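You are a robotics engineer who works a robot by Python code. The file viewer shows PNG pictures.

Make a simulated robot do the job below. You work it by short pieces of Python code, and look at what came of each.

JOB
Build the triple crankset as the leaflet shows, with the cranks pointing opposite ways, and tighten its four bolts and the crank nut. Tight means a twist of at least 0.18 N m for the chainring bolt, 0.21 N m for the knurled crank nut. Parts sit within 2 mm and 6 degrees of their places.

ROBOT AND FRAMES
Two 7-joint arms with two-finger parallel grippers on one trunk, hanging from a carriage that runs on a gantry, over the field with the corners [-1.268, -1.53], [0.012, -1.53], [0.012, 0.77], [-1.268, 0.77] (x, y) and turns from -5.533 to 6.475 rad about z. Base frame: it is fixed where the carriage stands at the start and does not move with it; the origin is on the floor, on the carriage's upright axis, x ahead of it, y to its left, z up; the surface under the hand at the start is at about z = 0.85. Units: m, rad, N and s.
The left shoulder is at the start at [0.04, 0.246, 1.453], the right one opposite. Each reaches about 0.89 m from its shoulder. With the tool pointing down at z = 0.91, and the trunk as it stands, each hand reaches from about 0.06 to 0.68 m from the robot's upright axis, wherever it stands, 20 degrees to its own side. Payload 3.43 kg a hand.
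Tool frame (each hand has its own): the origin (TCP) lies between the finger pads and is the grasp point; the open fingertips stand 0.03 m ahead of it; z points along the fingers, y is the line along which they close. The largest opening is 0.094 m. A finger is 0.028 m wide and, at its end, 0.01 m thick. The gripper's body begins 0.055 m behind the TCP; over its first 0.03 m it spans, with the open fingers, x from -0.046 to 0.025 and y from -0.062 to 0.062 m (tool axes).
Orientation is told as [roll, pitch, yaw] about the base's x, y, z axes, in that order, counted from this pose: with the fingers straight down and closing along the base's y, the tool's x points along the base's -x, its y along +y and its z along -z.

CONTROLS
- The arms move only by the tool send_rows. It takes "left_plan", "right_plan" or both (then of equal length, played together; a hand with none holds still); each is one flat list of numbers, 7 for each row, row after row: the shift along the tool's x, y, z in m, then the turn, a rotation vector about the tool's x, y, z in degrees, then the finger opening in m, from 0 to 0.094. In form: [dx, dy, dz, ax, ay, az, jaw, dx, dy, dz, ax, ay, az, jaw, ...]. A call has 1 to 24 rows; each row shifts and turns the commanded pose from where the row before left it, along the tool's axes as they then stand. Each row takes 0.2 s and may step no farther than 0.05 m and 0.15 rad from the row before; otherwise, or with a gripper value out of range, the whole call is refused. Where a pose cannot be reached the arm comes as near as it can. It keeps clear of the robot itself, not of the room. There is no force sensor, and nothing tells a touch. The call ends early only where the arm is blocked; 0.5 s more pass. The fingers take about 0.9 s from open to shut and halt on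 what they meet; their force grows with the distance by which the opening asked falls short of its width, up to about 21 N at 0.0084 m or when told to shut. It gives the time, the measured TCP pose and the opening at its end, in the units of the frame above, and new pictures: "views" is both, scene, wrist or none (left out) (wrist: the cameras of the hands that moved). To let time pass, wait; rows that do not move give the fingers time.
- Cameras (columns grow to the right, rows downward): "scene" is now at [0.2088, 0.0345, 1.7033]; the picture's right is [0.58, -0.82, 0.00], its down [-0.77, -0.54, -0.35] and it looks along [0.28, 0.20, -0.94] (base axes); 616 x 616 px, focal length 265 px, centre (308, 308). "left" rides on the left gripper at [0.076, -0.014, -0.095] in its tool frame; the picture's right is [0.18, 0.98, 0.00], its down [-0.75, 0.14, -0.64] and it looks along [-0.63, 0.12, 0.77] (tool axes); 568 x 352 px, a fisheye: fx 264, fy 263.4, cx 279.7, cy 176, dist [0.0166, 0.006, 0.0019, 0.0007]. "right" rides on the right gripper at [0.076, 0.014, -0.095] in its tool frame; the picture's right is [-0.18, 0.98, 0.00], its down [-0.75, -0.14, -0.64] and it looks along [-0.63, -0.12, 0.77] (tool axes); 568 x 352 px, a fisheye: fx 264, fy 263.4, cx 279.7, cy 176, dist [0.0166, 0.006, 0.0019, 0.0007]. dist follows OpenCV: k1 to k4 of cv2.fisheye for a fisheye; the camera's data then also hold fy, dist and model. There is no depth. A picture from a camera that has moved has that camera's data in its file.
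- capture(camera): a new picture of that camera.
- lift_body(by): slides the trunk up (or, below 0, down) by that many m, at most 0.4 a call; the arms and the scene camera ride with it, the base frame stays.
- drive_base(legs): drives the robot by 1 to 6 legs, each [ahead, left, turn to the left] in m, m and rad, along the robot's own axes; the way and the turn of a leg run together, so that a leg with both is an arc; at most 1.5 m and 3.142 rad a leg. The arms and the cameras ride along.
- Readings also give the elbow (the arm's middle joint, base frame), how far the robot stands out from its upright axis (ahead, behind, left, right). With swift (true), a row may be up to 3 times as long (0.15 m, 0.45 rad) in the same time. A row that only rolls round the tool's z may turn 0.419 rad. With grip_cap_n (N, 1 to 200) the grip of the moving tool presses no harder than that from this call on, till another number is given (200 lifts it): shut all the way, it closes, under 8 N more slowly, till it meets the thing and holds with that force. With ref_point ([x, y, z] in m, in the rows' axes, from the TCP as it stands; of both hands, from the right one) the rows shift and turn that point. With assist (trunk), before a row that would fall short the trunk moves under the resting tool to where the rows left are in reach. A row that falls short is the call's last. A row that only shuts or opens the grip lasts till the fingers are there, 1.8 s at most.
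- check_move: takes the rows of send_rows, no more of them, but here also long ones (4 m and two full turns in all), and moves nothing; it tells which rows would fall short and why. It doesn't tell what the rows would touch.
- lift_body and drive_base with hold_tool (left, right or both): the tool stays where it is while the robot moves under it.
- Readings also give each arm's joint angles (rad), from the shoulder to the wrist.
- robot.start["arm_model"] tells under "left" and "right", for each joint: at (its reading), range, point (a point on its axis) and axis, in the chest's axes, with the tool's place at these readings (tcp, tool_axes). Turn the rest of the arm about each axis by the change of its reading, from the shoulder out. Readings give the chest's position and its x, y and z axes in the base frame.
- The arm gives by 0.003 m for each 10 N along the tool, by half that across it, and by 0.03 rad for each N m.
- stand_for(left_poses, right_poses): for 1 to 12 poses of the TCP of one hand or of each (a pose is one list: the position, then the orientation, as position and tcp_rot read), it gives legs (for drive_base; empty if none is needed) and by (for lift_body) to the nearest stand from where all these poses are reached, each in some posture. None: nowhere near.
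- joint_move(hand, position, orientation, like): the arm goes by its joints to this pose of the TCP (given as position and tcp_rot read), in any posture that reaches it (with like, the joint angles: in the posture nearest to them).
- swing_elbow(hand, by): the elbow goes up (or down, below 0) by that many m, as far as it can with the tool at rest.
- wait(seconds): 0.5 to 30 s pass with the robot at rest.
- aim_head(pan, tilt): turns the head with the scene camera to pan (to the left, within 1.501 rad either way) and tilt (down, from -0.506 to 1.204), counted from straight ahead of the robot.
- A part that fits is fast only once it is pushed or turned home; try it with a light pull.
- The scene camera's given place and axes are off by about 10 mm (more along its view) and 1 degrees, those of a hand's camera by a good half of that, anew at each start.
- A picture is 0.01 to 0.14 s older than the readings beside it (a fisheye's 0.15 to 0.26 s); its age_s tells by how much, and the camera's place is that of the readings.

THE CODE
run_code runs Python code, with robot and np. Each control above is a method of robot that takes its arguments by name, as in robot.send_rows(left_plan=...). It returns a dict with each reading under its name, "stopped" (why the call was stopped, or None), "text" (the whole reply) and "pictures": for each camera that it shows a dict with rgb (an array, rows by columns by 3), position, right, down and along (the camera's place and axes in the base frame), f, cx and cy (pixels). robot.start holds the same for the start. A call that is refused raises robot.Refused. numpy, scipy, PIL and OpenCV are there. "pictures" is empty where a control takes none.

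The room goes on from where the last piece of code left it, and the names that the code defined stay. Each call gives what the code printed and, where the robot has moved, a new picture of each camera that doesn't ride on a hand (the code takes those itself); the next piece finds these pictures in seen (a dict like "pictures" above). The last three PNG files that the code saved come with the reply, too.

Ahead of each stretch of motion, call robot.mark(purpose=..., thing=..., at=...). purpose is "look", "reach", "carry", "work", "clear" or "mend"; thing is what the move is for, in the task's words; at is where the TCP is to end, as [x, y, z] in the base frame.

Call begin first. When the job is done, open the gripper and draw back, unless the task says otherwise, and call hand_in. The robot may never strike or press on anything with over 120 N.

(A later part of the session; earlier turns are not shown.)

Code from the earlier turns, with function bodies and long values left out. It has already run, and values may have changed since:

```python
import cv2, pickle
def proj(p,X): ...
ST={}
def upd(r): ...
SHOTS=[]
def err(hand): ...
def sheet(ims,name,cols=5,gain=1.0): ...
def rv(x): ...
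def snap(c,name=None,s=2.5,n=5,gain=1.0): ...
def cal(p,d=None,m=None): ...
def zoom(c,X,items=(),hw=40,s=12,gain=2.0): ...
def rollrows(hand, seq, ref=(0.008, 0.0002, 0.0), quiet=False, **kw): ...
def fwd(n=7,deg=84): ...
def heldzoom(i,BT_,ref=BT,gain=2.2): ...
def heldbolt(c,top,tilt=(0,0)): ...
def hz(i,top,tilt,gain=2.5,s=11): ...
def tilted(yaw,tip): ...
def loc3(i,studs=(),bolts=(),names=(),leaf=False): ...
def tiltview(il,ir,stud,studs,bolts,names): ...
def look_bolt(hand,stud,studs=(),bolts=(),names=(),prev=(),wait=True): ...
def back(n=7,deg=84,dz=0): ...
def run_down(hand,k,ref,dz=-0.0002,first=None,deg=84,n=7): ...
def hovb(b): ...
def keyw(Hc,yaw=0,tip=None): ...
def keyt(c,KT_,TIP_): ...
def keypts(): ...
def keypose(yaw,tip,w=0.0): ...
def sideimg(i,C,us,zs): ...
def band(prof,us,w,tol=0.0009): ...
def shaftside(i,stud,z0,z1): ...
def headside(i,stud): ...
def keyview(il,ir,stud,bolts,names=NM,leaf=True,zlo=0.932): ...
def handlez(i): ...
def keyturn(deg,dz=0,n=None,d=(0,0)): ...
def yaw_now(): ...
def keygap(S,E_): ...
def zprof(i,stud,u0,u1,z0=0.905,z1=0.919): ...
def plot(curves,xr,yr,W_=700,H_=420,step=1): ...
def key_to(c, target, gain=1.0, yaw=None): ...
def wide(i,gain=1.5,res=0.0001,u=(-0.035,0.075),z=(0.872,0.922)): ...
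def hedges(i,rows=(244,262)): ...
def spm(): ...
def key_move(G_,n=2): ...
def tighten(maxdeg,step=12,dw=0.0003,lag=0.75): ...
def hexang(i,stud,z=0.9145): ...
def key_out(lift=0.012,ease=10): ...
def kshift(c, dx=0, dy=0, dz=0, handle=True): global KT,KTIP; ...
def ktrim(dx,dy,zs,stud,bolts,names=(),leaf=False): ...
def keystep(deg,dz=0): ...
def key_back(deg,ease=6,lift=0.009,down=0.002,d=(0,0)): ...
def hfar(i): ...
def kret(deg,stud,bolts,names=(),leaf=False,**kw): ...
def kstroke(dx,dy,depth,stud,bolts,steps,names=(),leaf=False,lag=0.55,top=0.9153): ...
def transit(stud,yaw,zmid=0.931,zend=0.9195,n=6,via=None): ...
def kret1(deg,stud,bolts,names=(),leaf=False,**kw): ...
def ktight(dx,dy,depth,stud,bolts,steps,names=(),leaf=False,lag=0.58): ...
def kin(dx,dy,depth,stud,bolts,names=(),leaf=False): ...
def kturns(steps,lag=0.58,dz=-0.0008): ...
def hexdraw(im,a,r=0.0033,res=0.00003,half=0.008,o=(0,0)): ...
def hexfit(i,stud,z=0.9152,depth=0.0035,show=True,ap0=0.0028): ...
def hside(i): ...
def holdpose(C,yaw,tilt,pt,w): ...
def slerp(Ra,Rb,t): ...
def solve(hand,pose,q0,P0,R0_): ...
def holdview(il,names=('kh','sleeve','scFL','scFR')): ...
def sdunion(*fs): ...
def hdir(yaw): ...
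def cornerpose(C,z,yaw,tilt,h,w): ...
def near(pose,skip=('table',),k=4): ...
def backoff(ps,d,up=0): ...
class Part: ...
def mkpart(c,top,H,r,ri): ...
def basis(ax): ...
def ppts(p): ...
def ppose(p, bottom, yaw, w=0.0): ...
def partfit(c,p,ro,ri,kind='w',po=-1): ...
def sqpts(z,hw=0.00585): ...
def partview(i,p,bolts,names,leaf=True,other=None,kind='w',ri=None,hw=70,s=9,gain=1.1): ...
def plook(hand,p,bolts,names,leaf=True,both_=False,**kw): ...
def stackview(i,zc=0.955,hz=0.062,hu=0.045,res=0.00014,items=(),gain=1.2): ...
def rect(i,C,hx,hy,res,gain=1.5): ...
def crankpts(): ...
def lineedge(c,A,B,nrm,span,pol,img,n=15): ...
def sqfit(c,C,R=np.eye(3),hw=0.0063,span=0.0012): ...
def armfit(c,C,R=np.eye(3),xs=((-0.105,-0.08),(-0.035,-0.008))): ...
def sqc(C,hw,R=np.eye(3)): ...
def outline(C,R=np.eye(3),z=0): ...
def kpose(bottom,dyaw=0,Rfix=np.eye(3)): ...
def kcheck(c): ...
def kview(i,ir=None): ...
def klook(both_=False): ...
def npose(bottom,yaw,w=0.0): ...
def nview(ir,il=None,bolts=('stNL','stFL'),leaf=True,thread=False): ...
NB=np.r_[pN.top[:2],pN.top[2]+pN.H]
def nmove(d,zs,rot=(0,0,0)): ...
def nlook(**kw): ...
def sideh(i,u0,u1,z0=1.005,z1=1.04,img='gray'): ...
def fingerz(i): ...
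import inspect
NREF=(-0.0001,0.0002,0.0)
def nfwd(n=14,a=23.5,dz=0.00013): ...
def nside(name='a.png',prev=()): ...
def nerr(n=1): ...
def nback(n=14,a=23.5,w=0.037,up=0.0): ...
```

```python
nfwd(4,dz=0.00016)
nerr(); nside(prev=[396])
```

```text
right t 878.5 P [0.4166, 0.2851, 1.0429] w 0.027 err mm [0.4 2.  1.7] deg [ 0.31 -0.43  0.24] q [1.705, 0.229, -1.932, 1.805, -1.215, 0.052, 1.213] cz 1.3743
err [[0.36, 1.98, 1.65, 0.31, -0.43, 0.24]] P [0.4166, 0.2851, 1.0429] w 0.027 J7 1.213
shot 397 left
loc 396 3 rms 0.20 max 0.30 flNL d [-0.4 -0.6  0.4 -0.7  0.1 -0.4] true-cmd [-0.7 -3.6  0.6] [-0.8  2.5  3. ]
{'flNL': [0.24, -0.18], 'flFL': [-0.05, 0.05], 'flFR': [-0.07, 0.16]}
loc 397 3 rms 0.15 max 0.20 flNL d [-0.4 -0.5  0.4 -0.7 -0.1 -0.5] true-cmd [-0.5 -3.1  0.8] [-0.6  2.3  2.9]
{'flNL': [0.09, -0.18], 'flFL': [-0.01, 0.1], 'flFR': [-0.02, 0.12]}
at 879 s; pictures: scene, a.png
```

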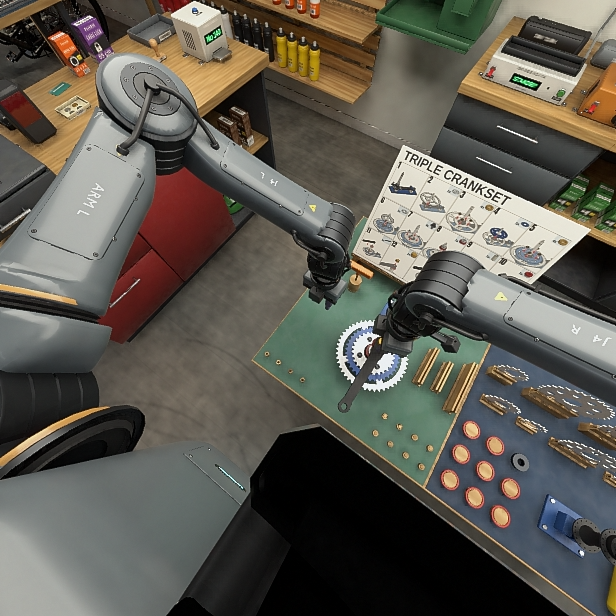

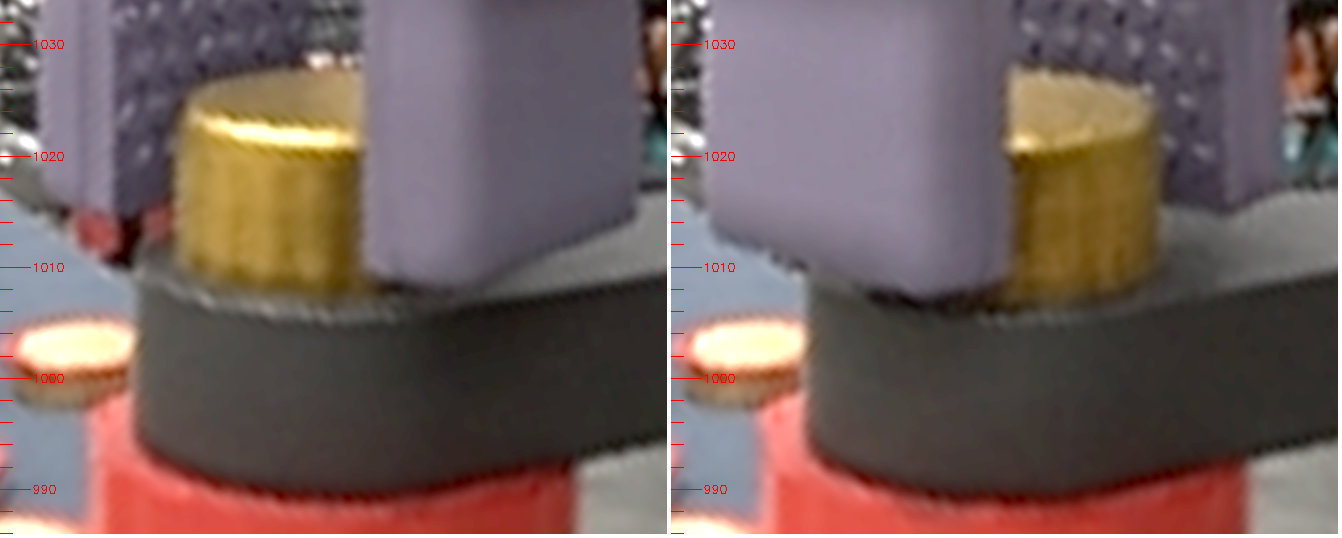

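```python
nfwd(4,dz=0.00012)
nerr(); nside(prev=[395])
```

```text
right t 880.2 P [0.417, 0.285, 1.0426] w 0.027 err mm [1.  2.1 1.6] deg [ 0.23 -0.17  0.04] q [1.676, 0.237, -1.887, 1.798, -1.262, 0.038, 2.841] cz 1.3691
err [[1.02, 1.98, 1.49, 0.29, -0.16, 0.04]] P [0.417, 0.2849, 1.0425] w 0.027 J7 2.841
shot 398 left
loc 395 3 rms 0.18 max 0.25 flNL d [-0.4 -0.6  0.4 -0.6  0.1 -0.5] true-cmd [-0.4 -3.5  0.8] [-0.6  2.3  2.9]
{'flNL': [0.18, -0.18], 'flFL': [0.0, 0.08], 'flFR': [-0.1, 0.15]}
loc 398 3 rms 0.19 max 0.23 flNL d [-0.3 -0.7  0.4 -0.8 -0.  -0.5] true-cmd [-0.3 -3.5  0.8] [-0.7  2.2  2.9]
{'flNL': [0.13, -0.19], 'flFL': [0.03, 0.06], 'flFR': [-0.09, 0.2]}
at 881 s; pictures: scene, a.png
```

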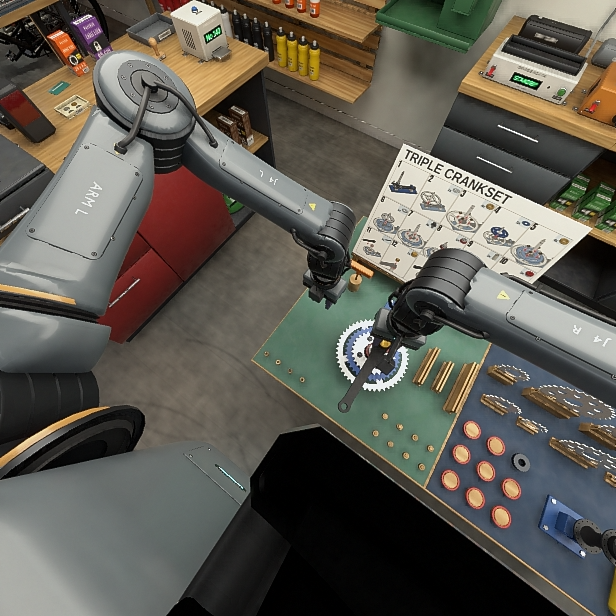

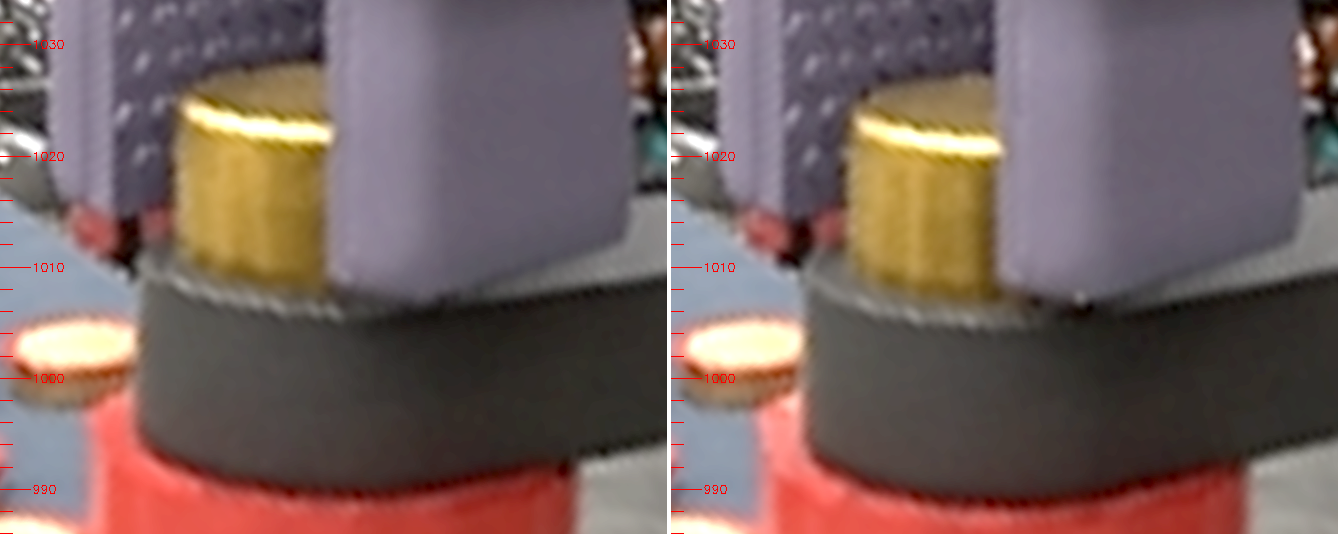

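```python
nback(up=0.0005)
if 0.025<ST['right_width']<0.029:
    nfwd(4,dz=0.00012)
    nerr(); nside(prev=[398])
```

```text
right t 885.2 P [0.4163, 0.2851, 1.0424] w 0.027 err mm [0.4 2.1 0.9] deg [ 0.14 -0.3   0.22] q [2.026, 0.03, -2.337, 1.862, -0.744, 0.25, -2.697] cz 1.3735
right t 886.6 P [0.4174, 0.2859, 1.0422] w 0.027 err mm [1.5 2.6 0.9] deg [ 0.09 -0.29  0.02] q [1.838, 0.162, -2.1, 1.826, -1.04, 0.14, -1.178] cz 1.3736
err [[1.54, 2.6, 0.93, 0.06, -0.4, -0.03]] P [0.4174, 0.2859, 1.0422] w 0.027 J7 -1.176
shot 399 left
loc 398 3 rms 0.19 max 0.23 flNL d [-0.3 -0.7  0.4 -0.8 -0.  -0.5] true-cmd [-0.3 -3.5  0.8] [-0.7  2.2  2.9]
{'flNL': [0.13, -0.19], 'flFL': [0.03, 0.06], 'flFR': [-0.09, 0.2]}
loc 399 3 rms 0.21 max 0.26 flNL d [-0.3 -0.6  0.4 -0.8 -0.  -0.6] true-cmd [-0.3 -3.5  0.7] [-0.7  2.3  2.8]
{'flNL': [0.15, -0.21], 'flFL': [-0.01, 0.04], 'flFR': [-0.07, 0.24]}
at 887 s; pictures: scene, a.png
```

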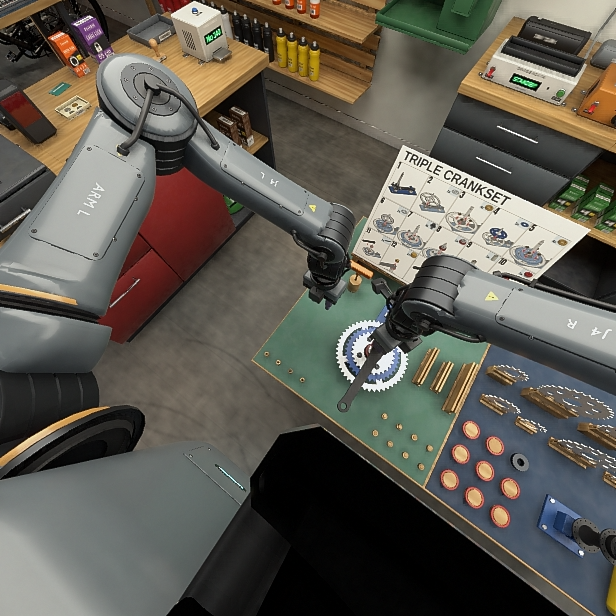

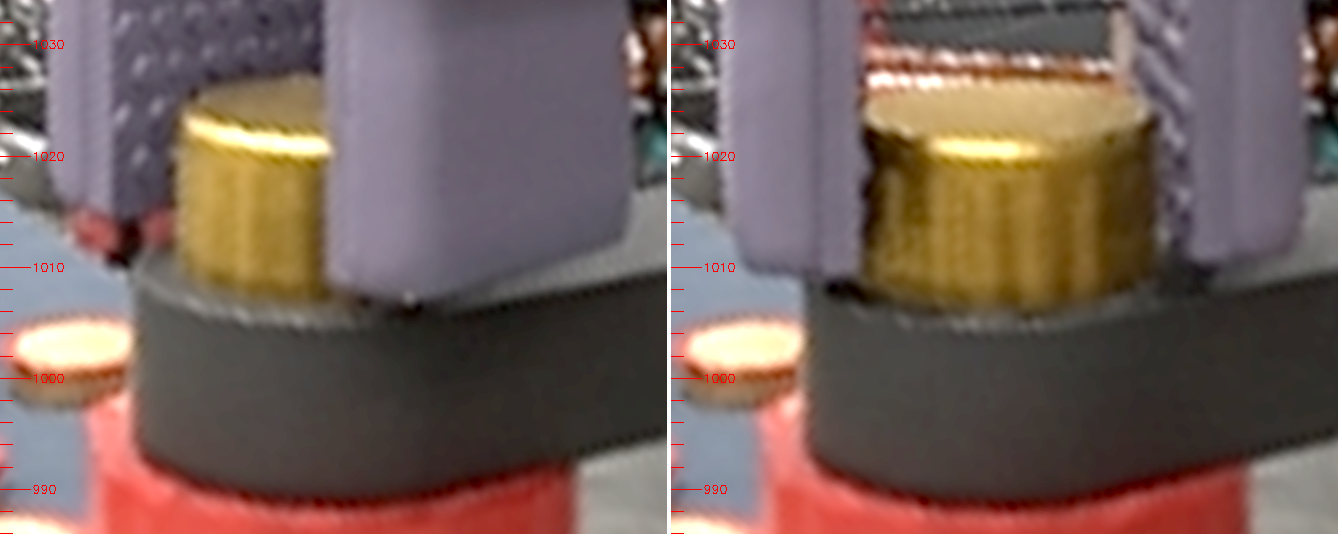

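```python
nfwd(3,dz=0.00012)
nerr(); nside(prev=[399])
```

```text
right t 888.1 P [0.4166, 0.2843, 1.043] w 0.0271 err mm [0.5 1.  1.8] deg [ 0.29 -0.34  0.45] q [1.737, 0.216, -1.96, 1.808, -1.189, 0.077, -0.009] cz 1.3679
err [[0.49, 0.95, 1.85, 0.17, -0.34, 0.45]] P [0.4166, 0.2843, 1.043] w 0.027 J7 -0.007
shot 400 left
loc 399 3 rms 0.21 max 0.26 flNL d [-0.3 -0.6  0.4 -0.8 -0.  -0.6] true-cmd [-0.3 -3.5  0.7] [-0.7  2.3  2.8]
{'flNL': [0.15, -0.21], 'flFL': [-0.01, 0.04], 'flFR': [-0.07, 0.24]}
loc 400 3 rms 0.19 max 0.26 flNL d [-0.2 -0.5  0.2 -0.5 -0.2 -0.5] true-cmd [-0.2 -3.5  1.1] [-0.5  1.5  3. ]
{'flNL': [0.08, -0.25], 'flFL': [0.04, 0.07], 'flFR': [-0.07, 0.17]}
at 889 s; pictures: scene, a.png
```

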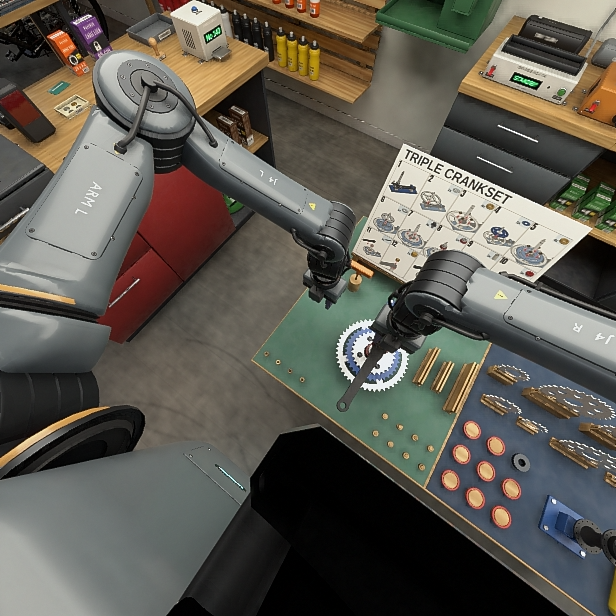

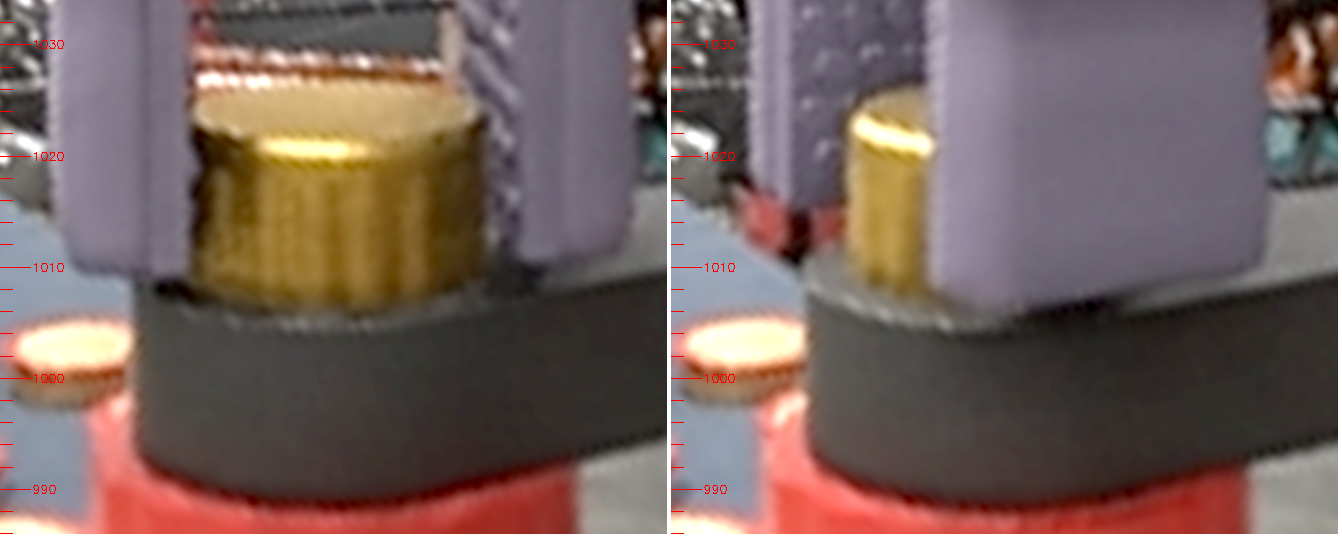

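```python
rollrows('right',[(12,0.0),(12,0.0)],ref=NREF)
nerr(); nside(prev=[400])
```

```text
right t 889.3 P [0.4175, 0.2842, 1.0423] w 0.0271 err mm [1.3 0.9 1.1] deg [ 0.14 -0.5   0.38] q [1.691, 0.232, -1.906, 1.805, -1.244, 0.042, 0.396] cz 1.3679
err [[1.31, 0.91, 1.15, 0.14, -0.5, 0.32]] P [0.4175, 0.2842, 1.0423] w 0.0273 J7 0.398
shot 401 left
loc 400 3 rms 0.19 max 0.26 flNL d [-0.2 -0.5  0.2 -0.5 -0.2 -0.5] true-cmd [-0.2 -3.5  1.1] [-0.5  1.5  3. ]
{'flNL': [0.08, -0.25], 'flFL': [0.04, 0.07], 'flFR': [-0.07, 0.17]}
loc 401 3 rms 0.19 max 0.24 flFR d [-0.2 -0.4  0.1 -0.4 -0.2 -0.6] true-cmd [-0.1 -3.5  1.1] [-0.4  1.4  2.8]
{'flNL': [0.02, -0.21], 'flFL': [0.07, 0.02], 'flFR': [-0.08, 0.23]}
at 890 s; pictures: scene, a.png
```

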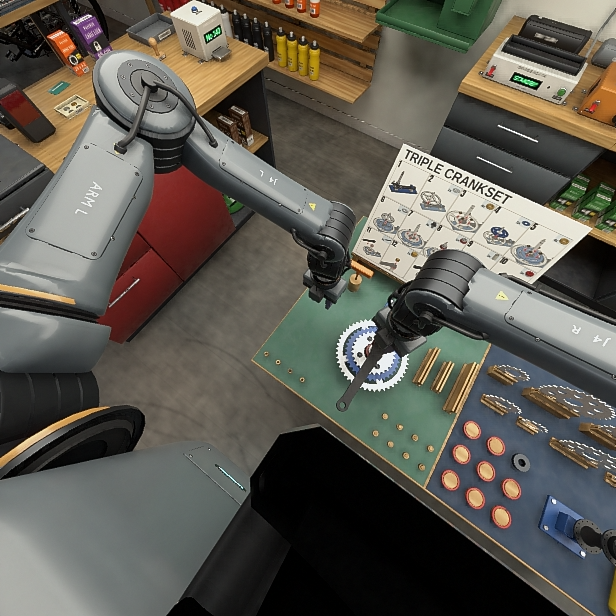

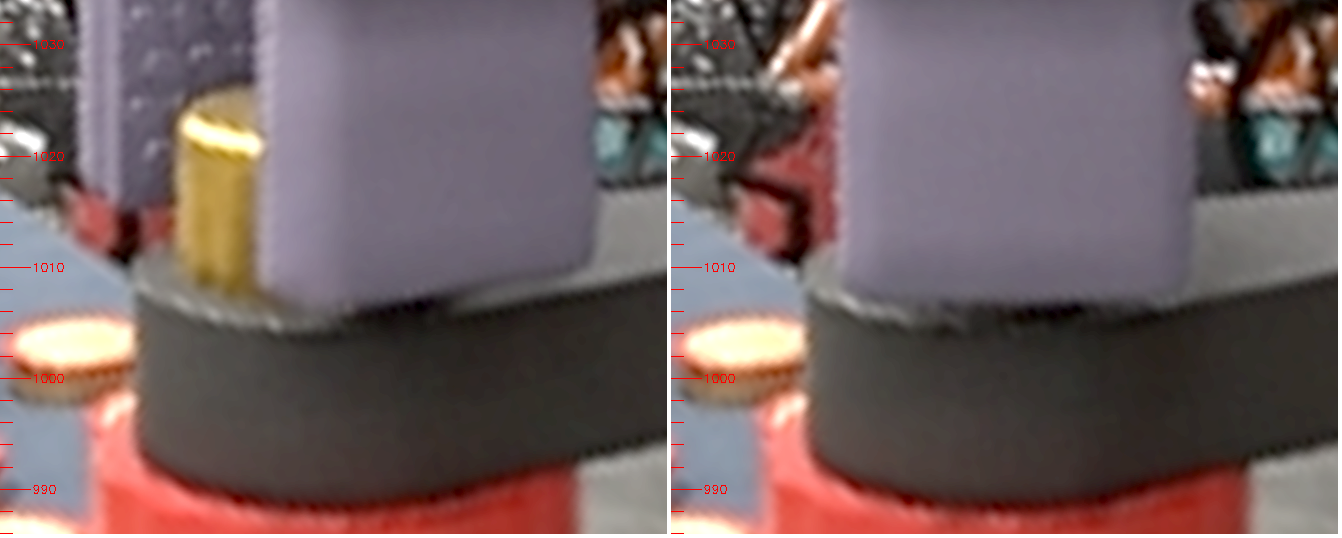

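```python
a0=snap('right')
rollrows('right',[(12,0.0),(12,0.0)],ref=NREF)
nerr(); a1=snap('right'); i_=nside('b.png',prev=[401])
def nutzoom(i,sz=60,s=9,g=1.6):
    c=cal(i); T=c['P']+c['R']@(np.array(NB)-[0,0,0.005]); return zoom(c,T,[],sz,s,g)
sheet([nutzoom(a0['id']),nutzoom(a1['id'])],'a.png',2)
```

```text
shot 402 right
right t 890.7 P [0.4162, 0.2862, 1.0422] w 0.0273 err mm [-0.   3.   1.1] deg [ 0.19 -0.2   0.2 ] q [1.689, 0.229, -1.915, 1.798, -1.234, 0.049, 0.813] cz 1.3712
err [[-0.03, 2.99, 1.05, 0.19, -0.04, 0.14]] P [0.4162, 0.2862, 1.0422] w 0.0268 J7 0.815
shot 403 right
shot 404 left
loc 401 3 rms 0.19 max 0.24 flFR d [-0.2 -0.4  0.1 -0.4 -0.2 -0.6] true-cmd [-0.1 -3.5  1.1] [-0.4  1.4  2.8]
{'flNL': [0.02, -0.21], 'flFL': [0.07, 0.02], 'flFR': [-0.08, 0.23]}
loc 404 3 rms 0.18 max 0.24 flNL d [-0.2 -0.4  0.1 -0.4 -0.1 -0.4] true-cmd [-0.3 -3.4  1. ] [-0.4  2.2  3.1]
{'flNL': [0.16, -0.19], 'flFL': [-0.01, 0.03], 'flFR': [-0.09, 0.17]}
at 891 s; pictures: scene, b.png, a.png
```

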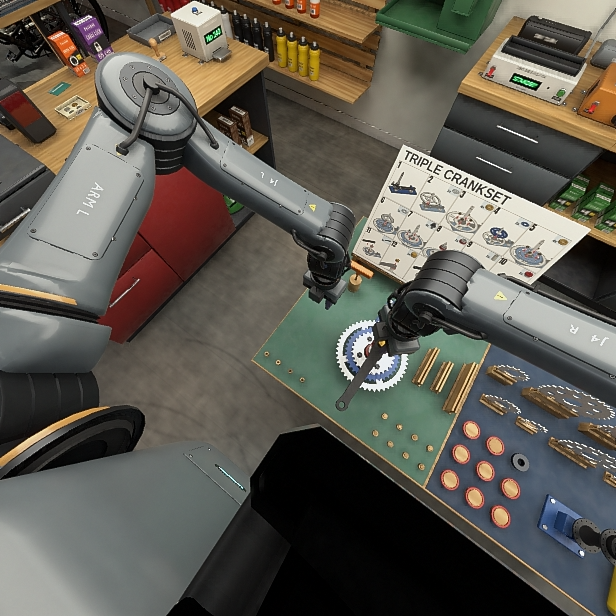

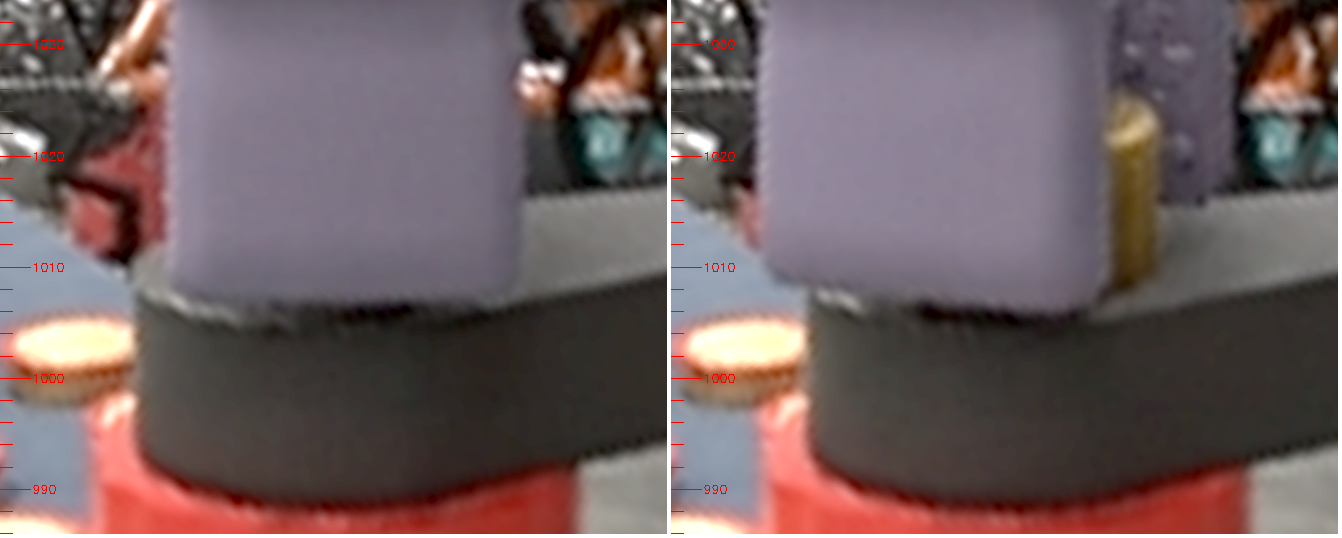

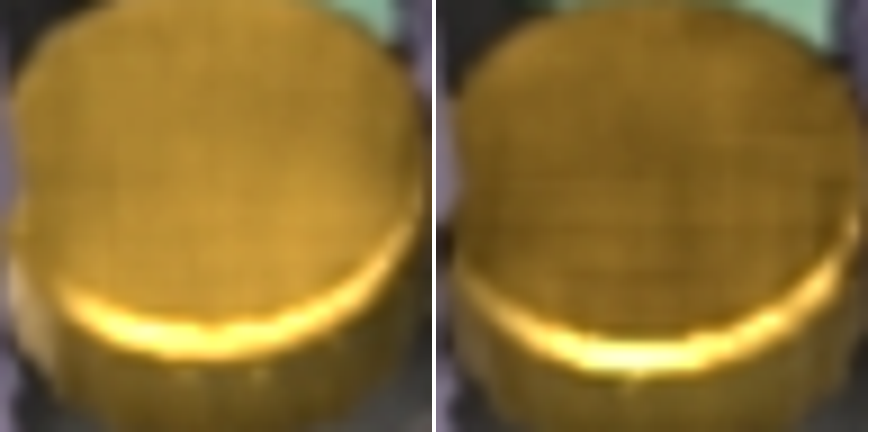

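```python
a2=snap('right',n=20)
def nz(i,sz=76,s=8):
    c=cal(i); T=c['P']+c['R']@(np.array(NB)-[0,0,0.005]); im=np.array(zoom(c,T,[],sz,s,1.0)).astype(np.float32)
    return (255*np.clip(im/140,0,1)**0.8).astype(np.uint8)
sheet([nz(402),nz(403),nz(a2['id'])],'a.png',3)
```

```text
shot 405 right
at 891 s; pictures: a.png
```

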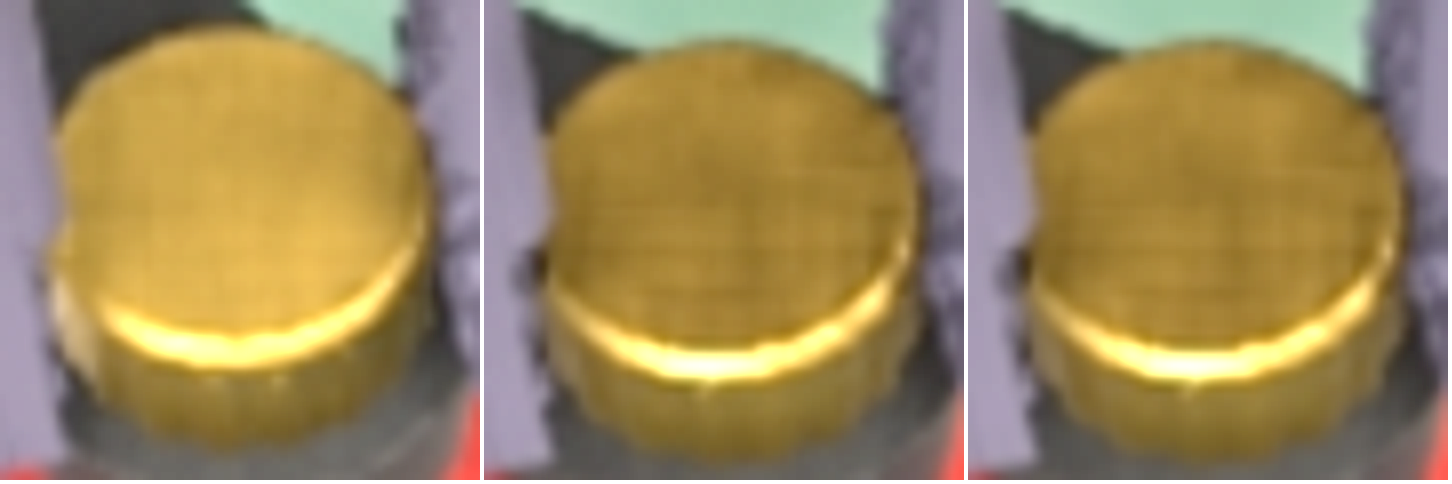

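```python
rollrows('right',[(10,0.0)],ref=NREF)
nerr(); a3=snap('right',n=12); i_=nside('b.png',prev=[404])
sheet([nz(405),nz(a3['id'])],'a.png',2)
```

```text
right t 891.7 P [0.416, 0.2866, 1.0424] w 0.0274 err mm [-0.2  3.4  1.3] deg [ 0.46 -0.28  0.63] q [1.728, 0.222, -1.951, 1.813, -1.192, 0.07, 1.002] cz 1.3704
err [[-0.24, 3.43, 1.25, 0.49, -0.33, 0.4]] P [0.416, 0.2866, 1.0424] w 0.0271 J7 1.004
shot 406 right
shot 407 left
loc 404 3 rms 0.18 max 0.24 flNL d [-0.2 -0.4  0.1 -0.4 -0.1 -0.4] true-cmd [-0.3 -3.4  1. ] [-0.4  2.2  3.1]
{'flNL': [0.16, -0.19], 'flFL': [-0.01, 0.03], 'flFR': [-0.09, 0.17]}
loc 407 3 rms 0.24 max 0.36 flNL d [-0.3 -0.5  0.1 -0.3 -0.1 -0.6] true-cmd [-0.2 -3.   1.1] [-0.2  1.6  2.9]
{'flNL': [0.16, -0.33], 'flFL': [0.02, 0.1], 'flFR': [-0.1, 0.16]}
at 892 s; pictures: scene, b.png, a.png
```

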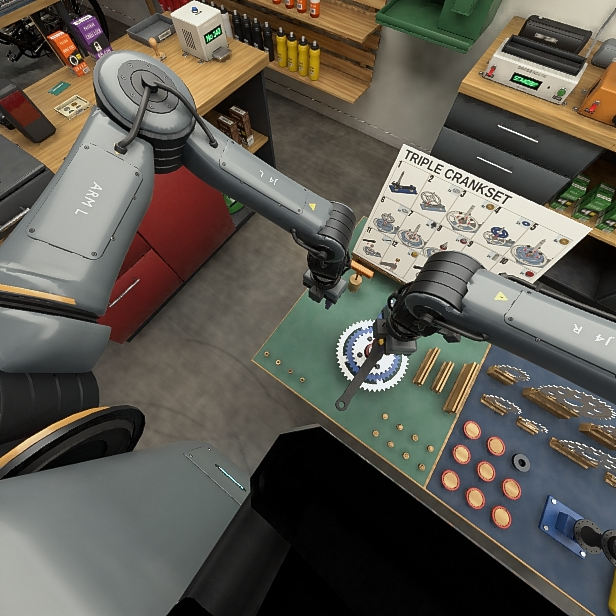

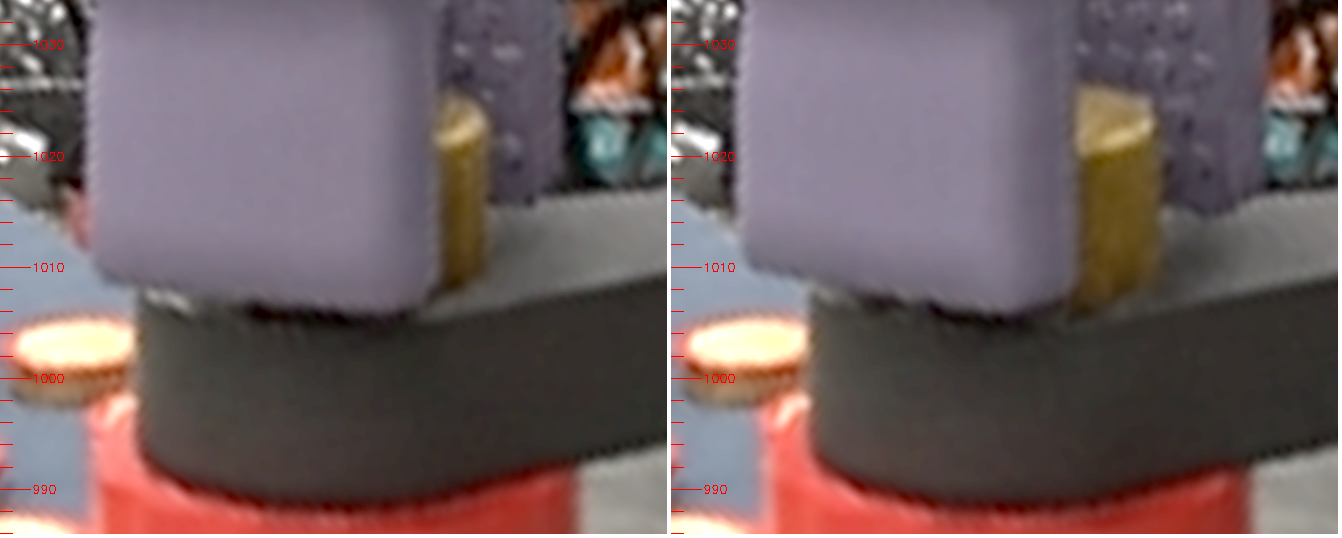

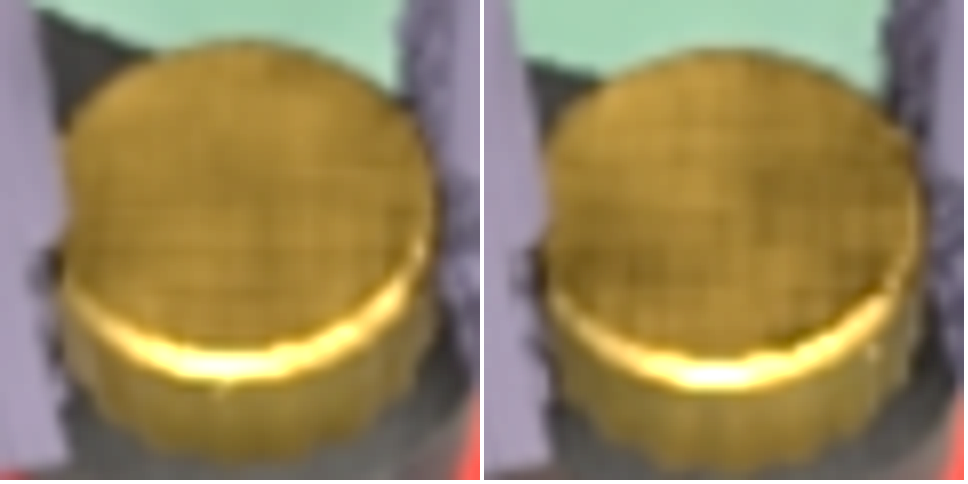

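```python
r=rollrows('right',[(20,0.0),(20,0.0)],ref=NREF,grip_cap_n=200,views='wrist')
print(r['text'][-600:])
SER=[]
p=dict(r['pictures']['right']); p['t']=r['time']; SER.append(p); print(p.keys(),p.get('age_s'))
for k in range(8):
    q=robot.capture(camera='right'); p=dict(q['pictures']['right']); p['t']=q.get('time'); SER.append(p)
print([(p['t'],p.get('age_s')) for p in SER])
nerr(2)
a4=snap('right','b.png',2,n=10)
sheet([nz(406),nz(a4['id'])],'a.png',2)
```

```text
right t 893.0 P [0.4167, 0.285, 1.0461] w 0.0268 err mm [0.5 2.  4.9] deg [ 0.13 -0.29  0.58] q [1.703, 0.223, -1.934, 1.801, -1.215, 0.051, 1.688] cz 1.3748
 -0.279]
left_elbow: [0.349, 0.6858, 1.4049]
right_position: [0.4167, 0.285, 1.0461]
right_tcp_rot: [0.002, -0.001, 1.45]
right_width: 0.0268
right_joint angles: [1.703, 0.223, -1.934, 1.801, -1.215, 0.051, 1.688]
right_elbow: [0.3772, 0.0193, 1.4076]
right joints allow a turn about the tool's z of: [1.396, -5.061]
trunk travel left (down, up): [-0.685, 0.096]
robot x, y, heading: [-0.0036, 0.3135, 0.002]
stands out: [0.554, 0.094, 0.455, 0.358]
chest position: [-0.0003, 0.3108, 1.3748]
chest axes: [[1.0, 0.0032, -0.0001], [-0.0032, 1.0, 0.0], [0.0001, 0.0, 1.0]]
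head pan, tilt: [0.616, 1.218]
dict_keys(['position', 'right', 'down', 'along', 'f', 'cx', 'cy', 'fy', 'dist', 'model', 'age_s', 'rgb', 't']) 0.19
[(893.0, 0.19), (None, 0.19), (None, 0.19), (None, 0.19), (None, 0.19), (None, 0.19), (None, 0.19), (None, 0.19), (None, 0.19)]
err [[0.5, 1.98, 4.95, 0.13, -0.29, 0.58], [0.5, 1.98, 4.95, 0.13, -0.29, 0.46]] P [0.4167, 0.285, 1.0461] w 0.0268 J7 1.689
shot 408 right
at 894 s; pictures: scene, b.png, a.png
```

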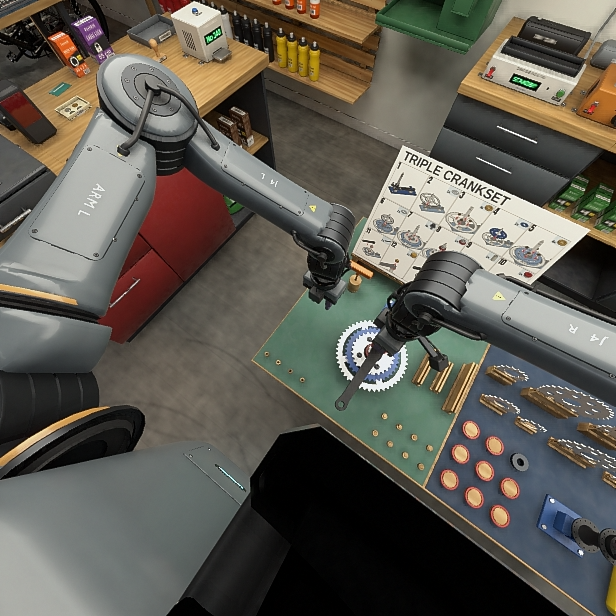

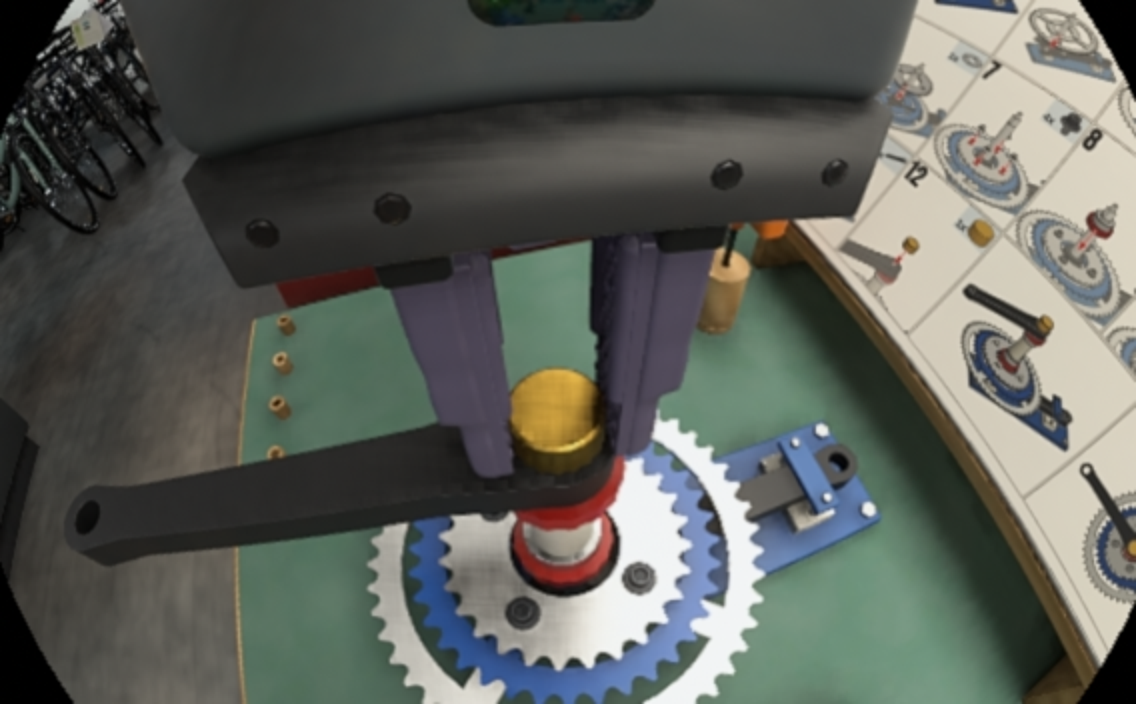

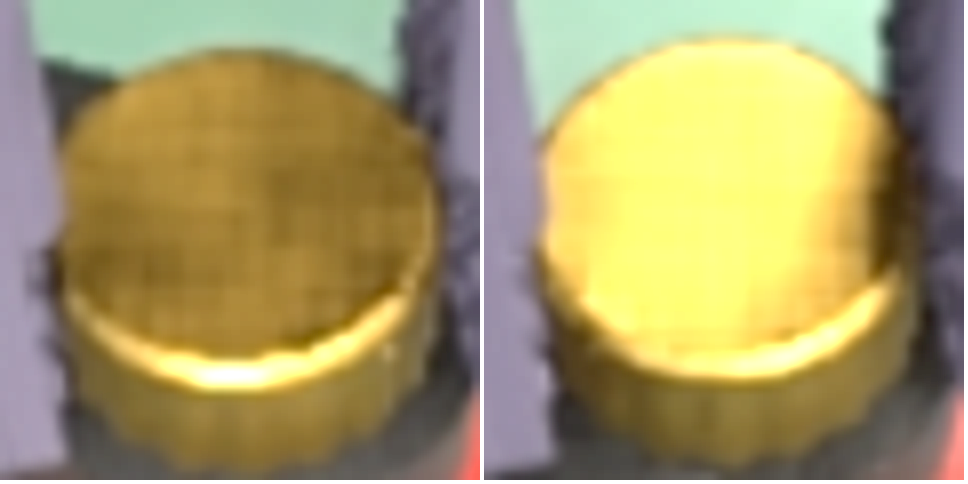

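```python
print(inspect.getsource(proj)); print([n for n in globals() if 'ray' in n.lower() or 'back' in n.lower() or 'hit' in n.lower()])
i_=nside('b.png',prev=[407])
def rays_(p,uv):
    K=np.array([[p['f'],0,p['cx']],[0,p['fy'],p['cy']],[0,0,1.]]); n=cv2.fisheye.undistortPoints(uv.reshape(-1,1,2).astype(np.float64),K,np.array(p['dist'],float)).reshape(-1,2)
    d=np.c_[n,np.ones(len(n))]; return d/np.linalg.norm(d,axis=1)[:,None]
def relmotion(pa,pb,show=None):
    ga=cv2.cvtColor(pa['rgb'],cv2.COLOR_RGB2GRAY); gb=cv2.cvtColor(pb['rgb'],cv2.COLOR_RGB2GRAY)
    m=np.full(ga.shape,255,np.uint8); mm=np.zeros((704,1136),np.uint8)
    cv2.fillPoly(mm,[np.array([[90,0],[940,0],[910,130],[880,240],[735,250],[680,420],[790,560],[790,704],[350,704],[350,570],[50,590],[50,480],[400,400],[370,310],[230,310],[150,170]])],255)
    mm=cv2.resize(mm,(568,352))[::-1,::-1]; m[mm>0]=0
    yy,xx=np.mgrid[:352,:568]; m[np.hypot(xx-pa['cx'],yy-pa['cy'])>285]=0
    f=cv2.goodFeaturesToTrack(ga,400,0.01,4,mask=m); g,st,_=cv2.calcOpticalFlowPyrLK(ga,gb,f,None,winSize=(11,11),maxLevel=2,criteria=(3,50,0.001))
    ok=st.ravel()>0; f=f[ok,0]; g=g[ok,0]
    M=np.c_[pa['right'],pa['down'],pa['along']]; da=rays_(pa,f)@M.T; db=rays_(pa,g)@M.T; o=np.array(pa['position'])
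    t=(0.85-o[2])/np.minimum(da[:,2],-1e-3); X=o+da*t[:,None]
    off=(X[:,0]<0.235)|(X[:,1]>0.60); lf=(~off)&(X[:,0]>0.66)
    t=np.where(X[:,0]<0.235,np.minimum((0.2-o[2])/np.minimum(da[:,2],-1e-3),2.5),t); t=np.where(lf,np.minimum(t,0.34),t); X=o+da*t[:,None]
    from scipy.optimize import least_squares
    def res(x):
        v=(X-o-x[:3])@rv(x[3:]); v/=np.linalg.norm(v,axis=1)[:,None]; return np.r_[((v-db)*264).ravel(),x[:3]/0.01]
    s=least_squares(res,np.zeros(6),loss='soft_l1',f_scale=0.1,x_scale=1e-3); J=s.jac; rms=np.sqrt(np.mean(s.fun**2)); sd=np.sqrt(np.diag(np.linalg.inv(J.T@J)))*rms
    print('n',len(f),'far',int((X[:,0]<0.2).sum()),'shift mm',np.round(s.x[:3]*1000,2),'turn deg',np.round(np.degrees(s.x[3:]),3),'sd yaw %.3f'%np.degrees(sd[5]),'rms %.2f'%rms)
    return s.x
ref=dict(SER[-1]); ref['rgb']=SHOTS[408]['rgb']
for p in SER: relmotion(ref,p)
```

```text
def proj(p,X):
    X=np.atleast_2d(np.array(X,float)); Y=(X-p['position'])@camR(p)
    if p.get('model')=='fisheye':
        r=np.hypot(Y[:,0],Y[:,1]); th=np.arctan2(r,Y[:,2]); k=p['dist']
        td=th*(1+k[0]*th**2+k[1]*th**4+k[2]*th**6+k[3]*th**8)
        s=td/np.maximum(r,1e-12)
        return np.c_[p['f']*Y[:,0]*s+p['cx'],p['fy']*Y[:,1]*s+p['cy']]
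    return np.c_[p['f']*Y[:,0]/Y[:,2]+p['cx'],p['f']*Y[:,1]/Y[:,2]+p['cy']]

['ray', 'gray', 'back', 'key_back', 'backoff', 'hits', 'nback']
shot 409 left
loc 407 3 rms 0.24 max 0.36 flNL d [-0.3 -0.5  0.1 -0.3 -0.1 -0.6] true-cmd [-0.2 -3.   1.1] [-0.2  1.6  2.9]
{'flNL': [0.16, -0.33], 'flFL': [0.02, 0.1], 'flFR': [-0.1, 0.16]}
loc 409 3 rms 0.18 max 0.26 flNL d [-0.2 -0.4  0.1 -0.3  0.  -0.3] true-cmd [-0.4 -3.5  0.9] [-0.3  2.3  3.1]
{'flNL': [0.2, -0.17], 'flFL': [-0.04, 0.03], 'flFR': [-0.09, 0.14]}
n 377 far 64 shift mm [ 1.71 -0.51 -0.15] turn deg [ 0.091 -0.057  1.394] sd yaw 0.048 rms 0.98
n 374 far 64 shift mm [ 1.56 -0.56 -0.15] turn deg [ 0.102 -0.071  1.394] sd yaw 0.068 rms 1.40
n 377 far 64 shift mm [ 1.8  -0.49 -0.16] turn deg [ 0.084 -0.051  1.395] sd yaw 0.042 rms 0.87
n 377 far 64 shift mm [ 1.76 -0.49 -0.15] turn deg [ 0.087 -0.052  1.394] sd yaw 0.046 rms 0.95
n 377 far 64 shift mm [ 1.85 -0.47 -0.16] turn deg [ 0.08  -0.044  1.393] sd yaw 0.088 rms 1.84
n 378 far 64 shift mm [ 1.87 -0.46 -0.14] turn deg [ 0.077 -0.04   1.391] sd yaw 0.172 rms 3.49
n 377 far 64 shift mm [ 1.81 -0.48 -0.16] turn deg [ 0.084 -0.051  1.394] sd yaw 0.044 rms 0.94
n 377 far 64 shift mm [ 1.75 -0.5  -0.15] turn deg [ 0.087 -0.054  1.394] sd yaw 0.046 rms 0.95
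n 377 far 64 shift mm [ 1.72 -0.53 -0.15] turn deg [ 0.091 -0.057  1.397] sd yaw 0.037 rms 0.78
at 894 s; pictures: b.png
```

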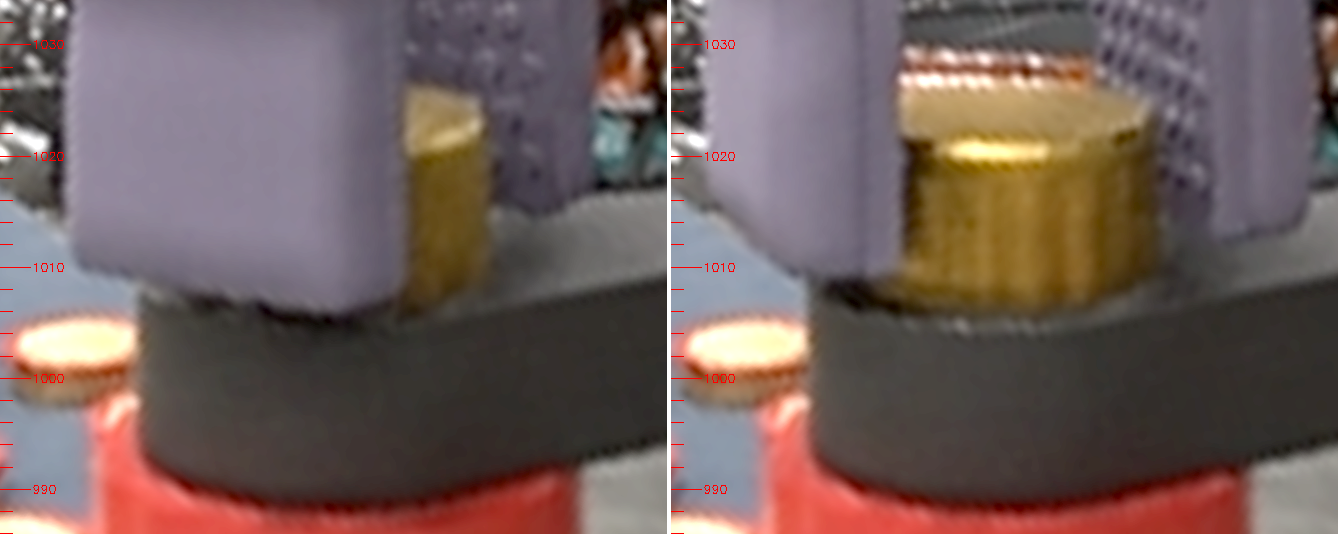

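```python
def pic(i):
    p=dict(SHOTS[i]); return p
h0=snap('right',n=8); relmotion(pic(408),pic(h0['id']))
rollrows('right',[(0,0.037)],ref=NREF)
upd(robot.wait(seconds=0.5))
h1=snap('right',n=8); relmotion(pic(h0['id']),pic(h1['id'])); relmotion(pic(408),pic(h1['id']))
print(err('right'),ST['right_position'],ST['right_joint angles'])
i_=nside('b.png',prev=[409])
```

```text
shot 410 right
n 379 far 64 shift mm [-0.03 -0.02 -0.01] turn deg [ 0.004 -0.005  0.001] sd yaw 0.001 rms 0.05
right t 894.7 P [0.4168, 0.285, 1.0461] w 0.0371 err mm [0.6 2.  4.9] deg [ 0.12 -0.35  0.35] q [1.702, 0.223, -1.932, 1.799, -1.216, 0.052, 1.691] cz 1.3747
shot 411 right
n 379 far 65 shift mm [-0.12  0.11  0.  ] turn deg [-0.006  0.021 -0.177] sd yaw 0.030 rms 1.02
n 379 far 64 shift mm [-0.16  0.1  -0.  ] turn deg [-0.004  0.017 -0.177] sd yaw 0.030 rms 1.00
(array([0.4985, 1.9809, 4.9496]), array([ 0.1223, -0.3515,  0.2349])) [0.4167, 0.285, 1.0461] [1.702, 0.223, -1.932, 1.801, -1.216, 0.052, 1.691]
shot 412 left
loc 409 3 rms 0.18 max 0.26 flNL d [-0.2 -0.4  0.1 -0.3  0.  -0.3] true-cmd [-0.4 -3.5  0.9] [-0.3  2.3  3.1]
{'flNL': [0.2, -0.17], 'flFL': [-0.04, 0.03], 'flFR': [-0.09, 0.14]}
loc 412 3 rms 0.19 max 0.28 flNL d [-0.3 -0.4  0.  -0.3  0.  -0.3] true-cmd [-0.4 -3.5  0.9] [-0.2  2.3  3.1]
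{'flNL': [0.22, -0.17], 'flFL': [-0.04, 0.04], 'flFR': [-0.1, 0.13]}
at 895 s; pictures: scene, b.png
```

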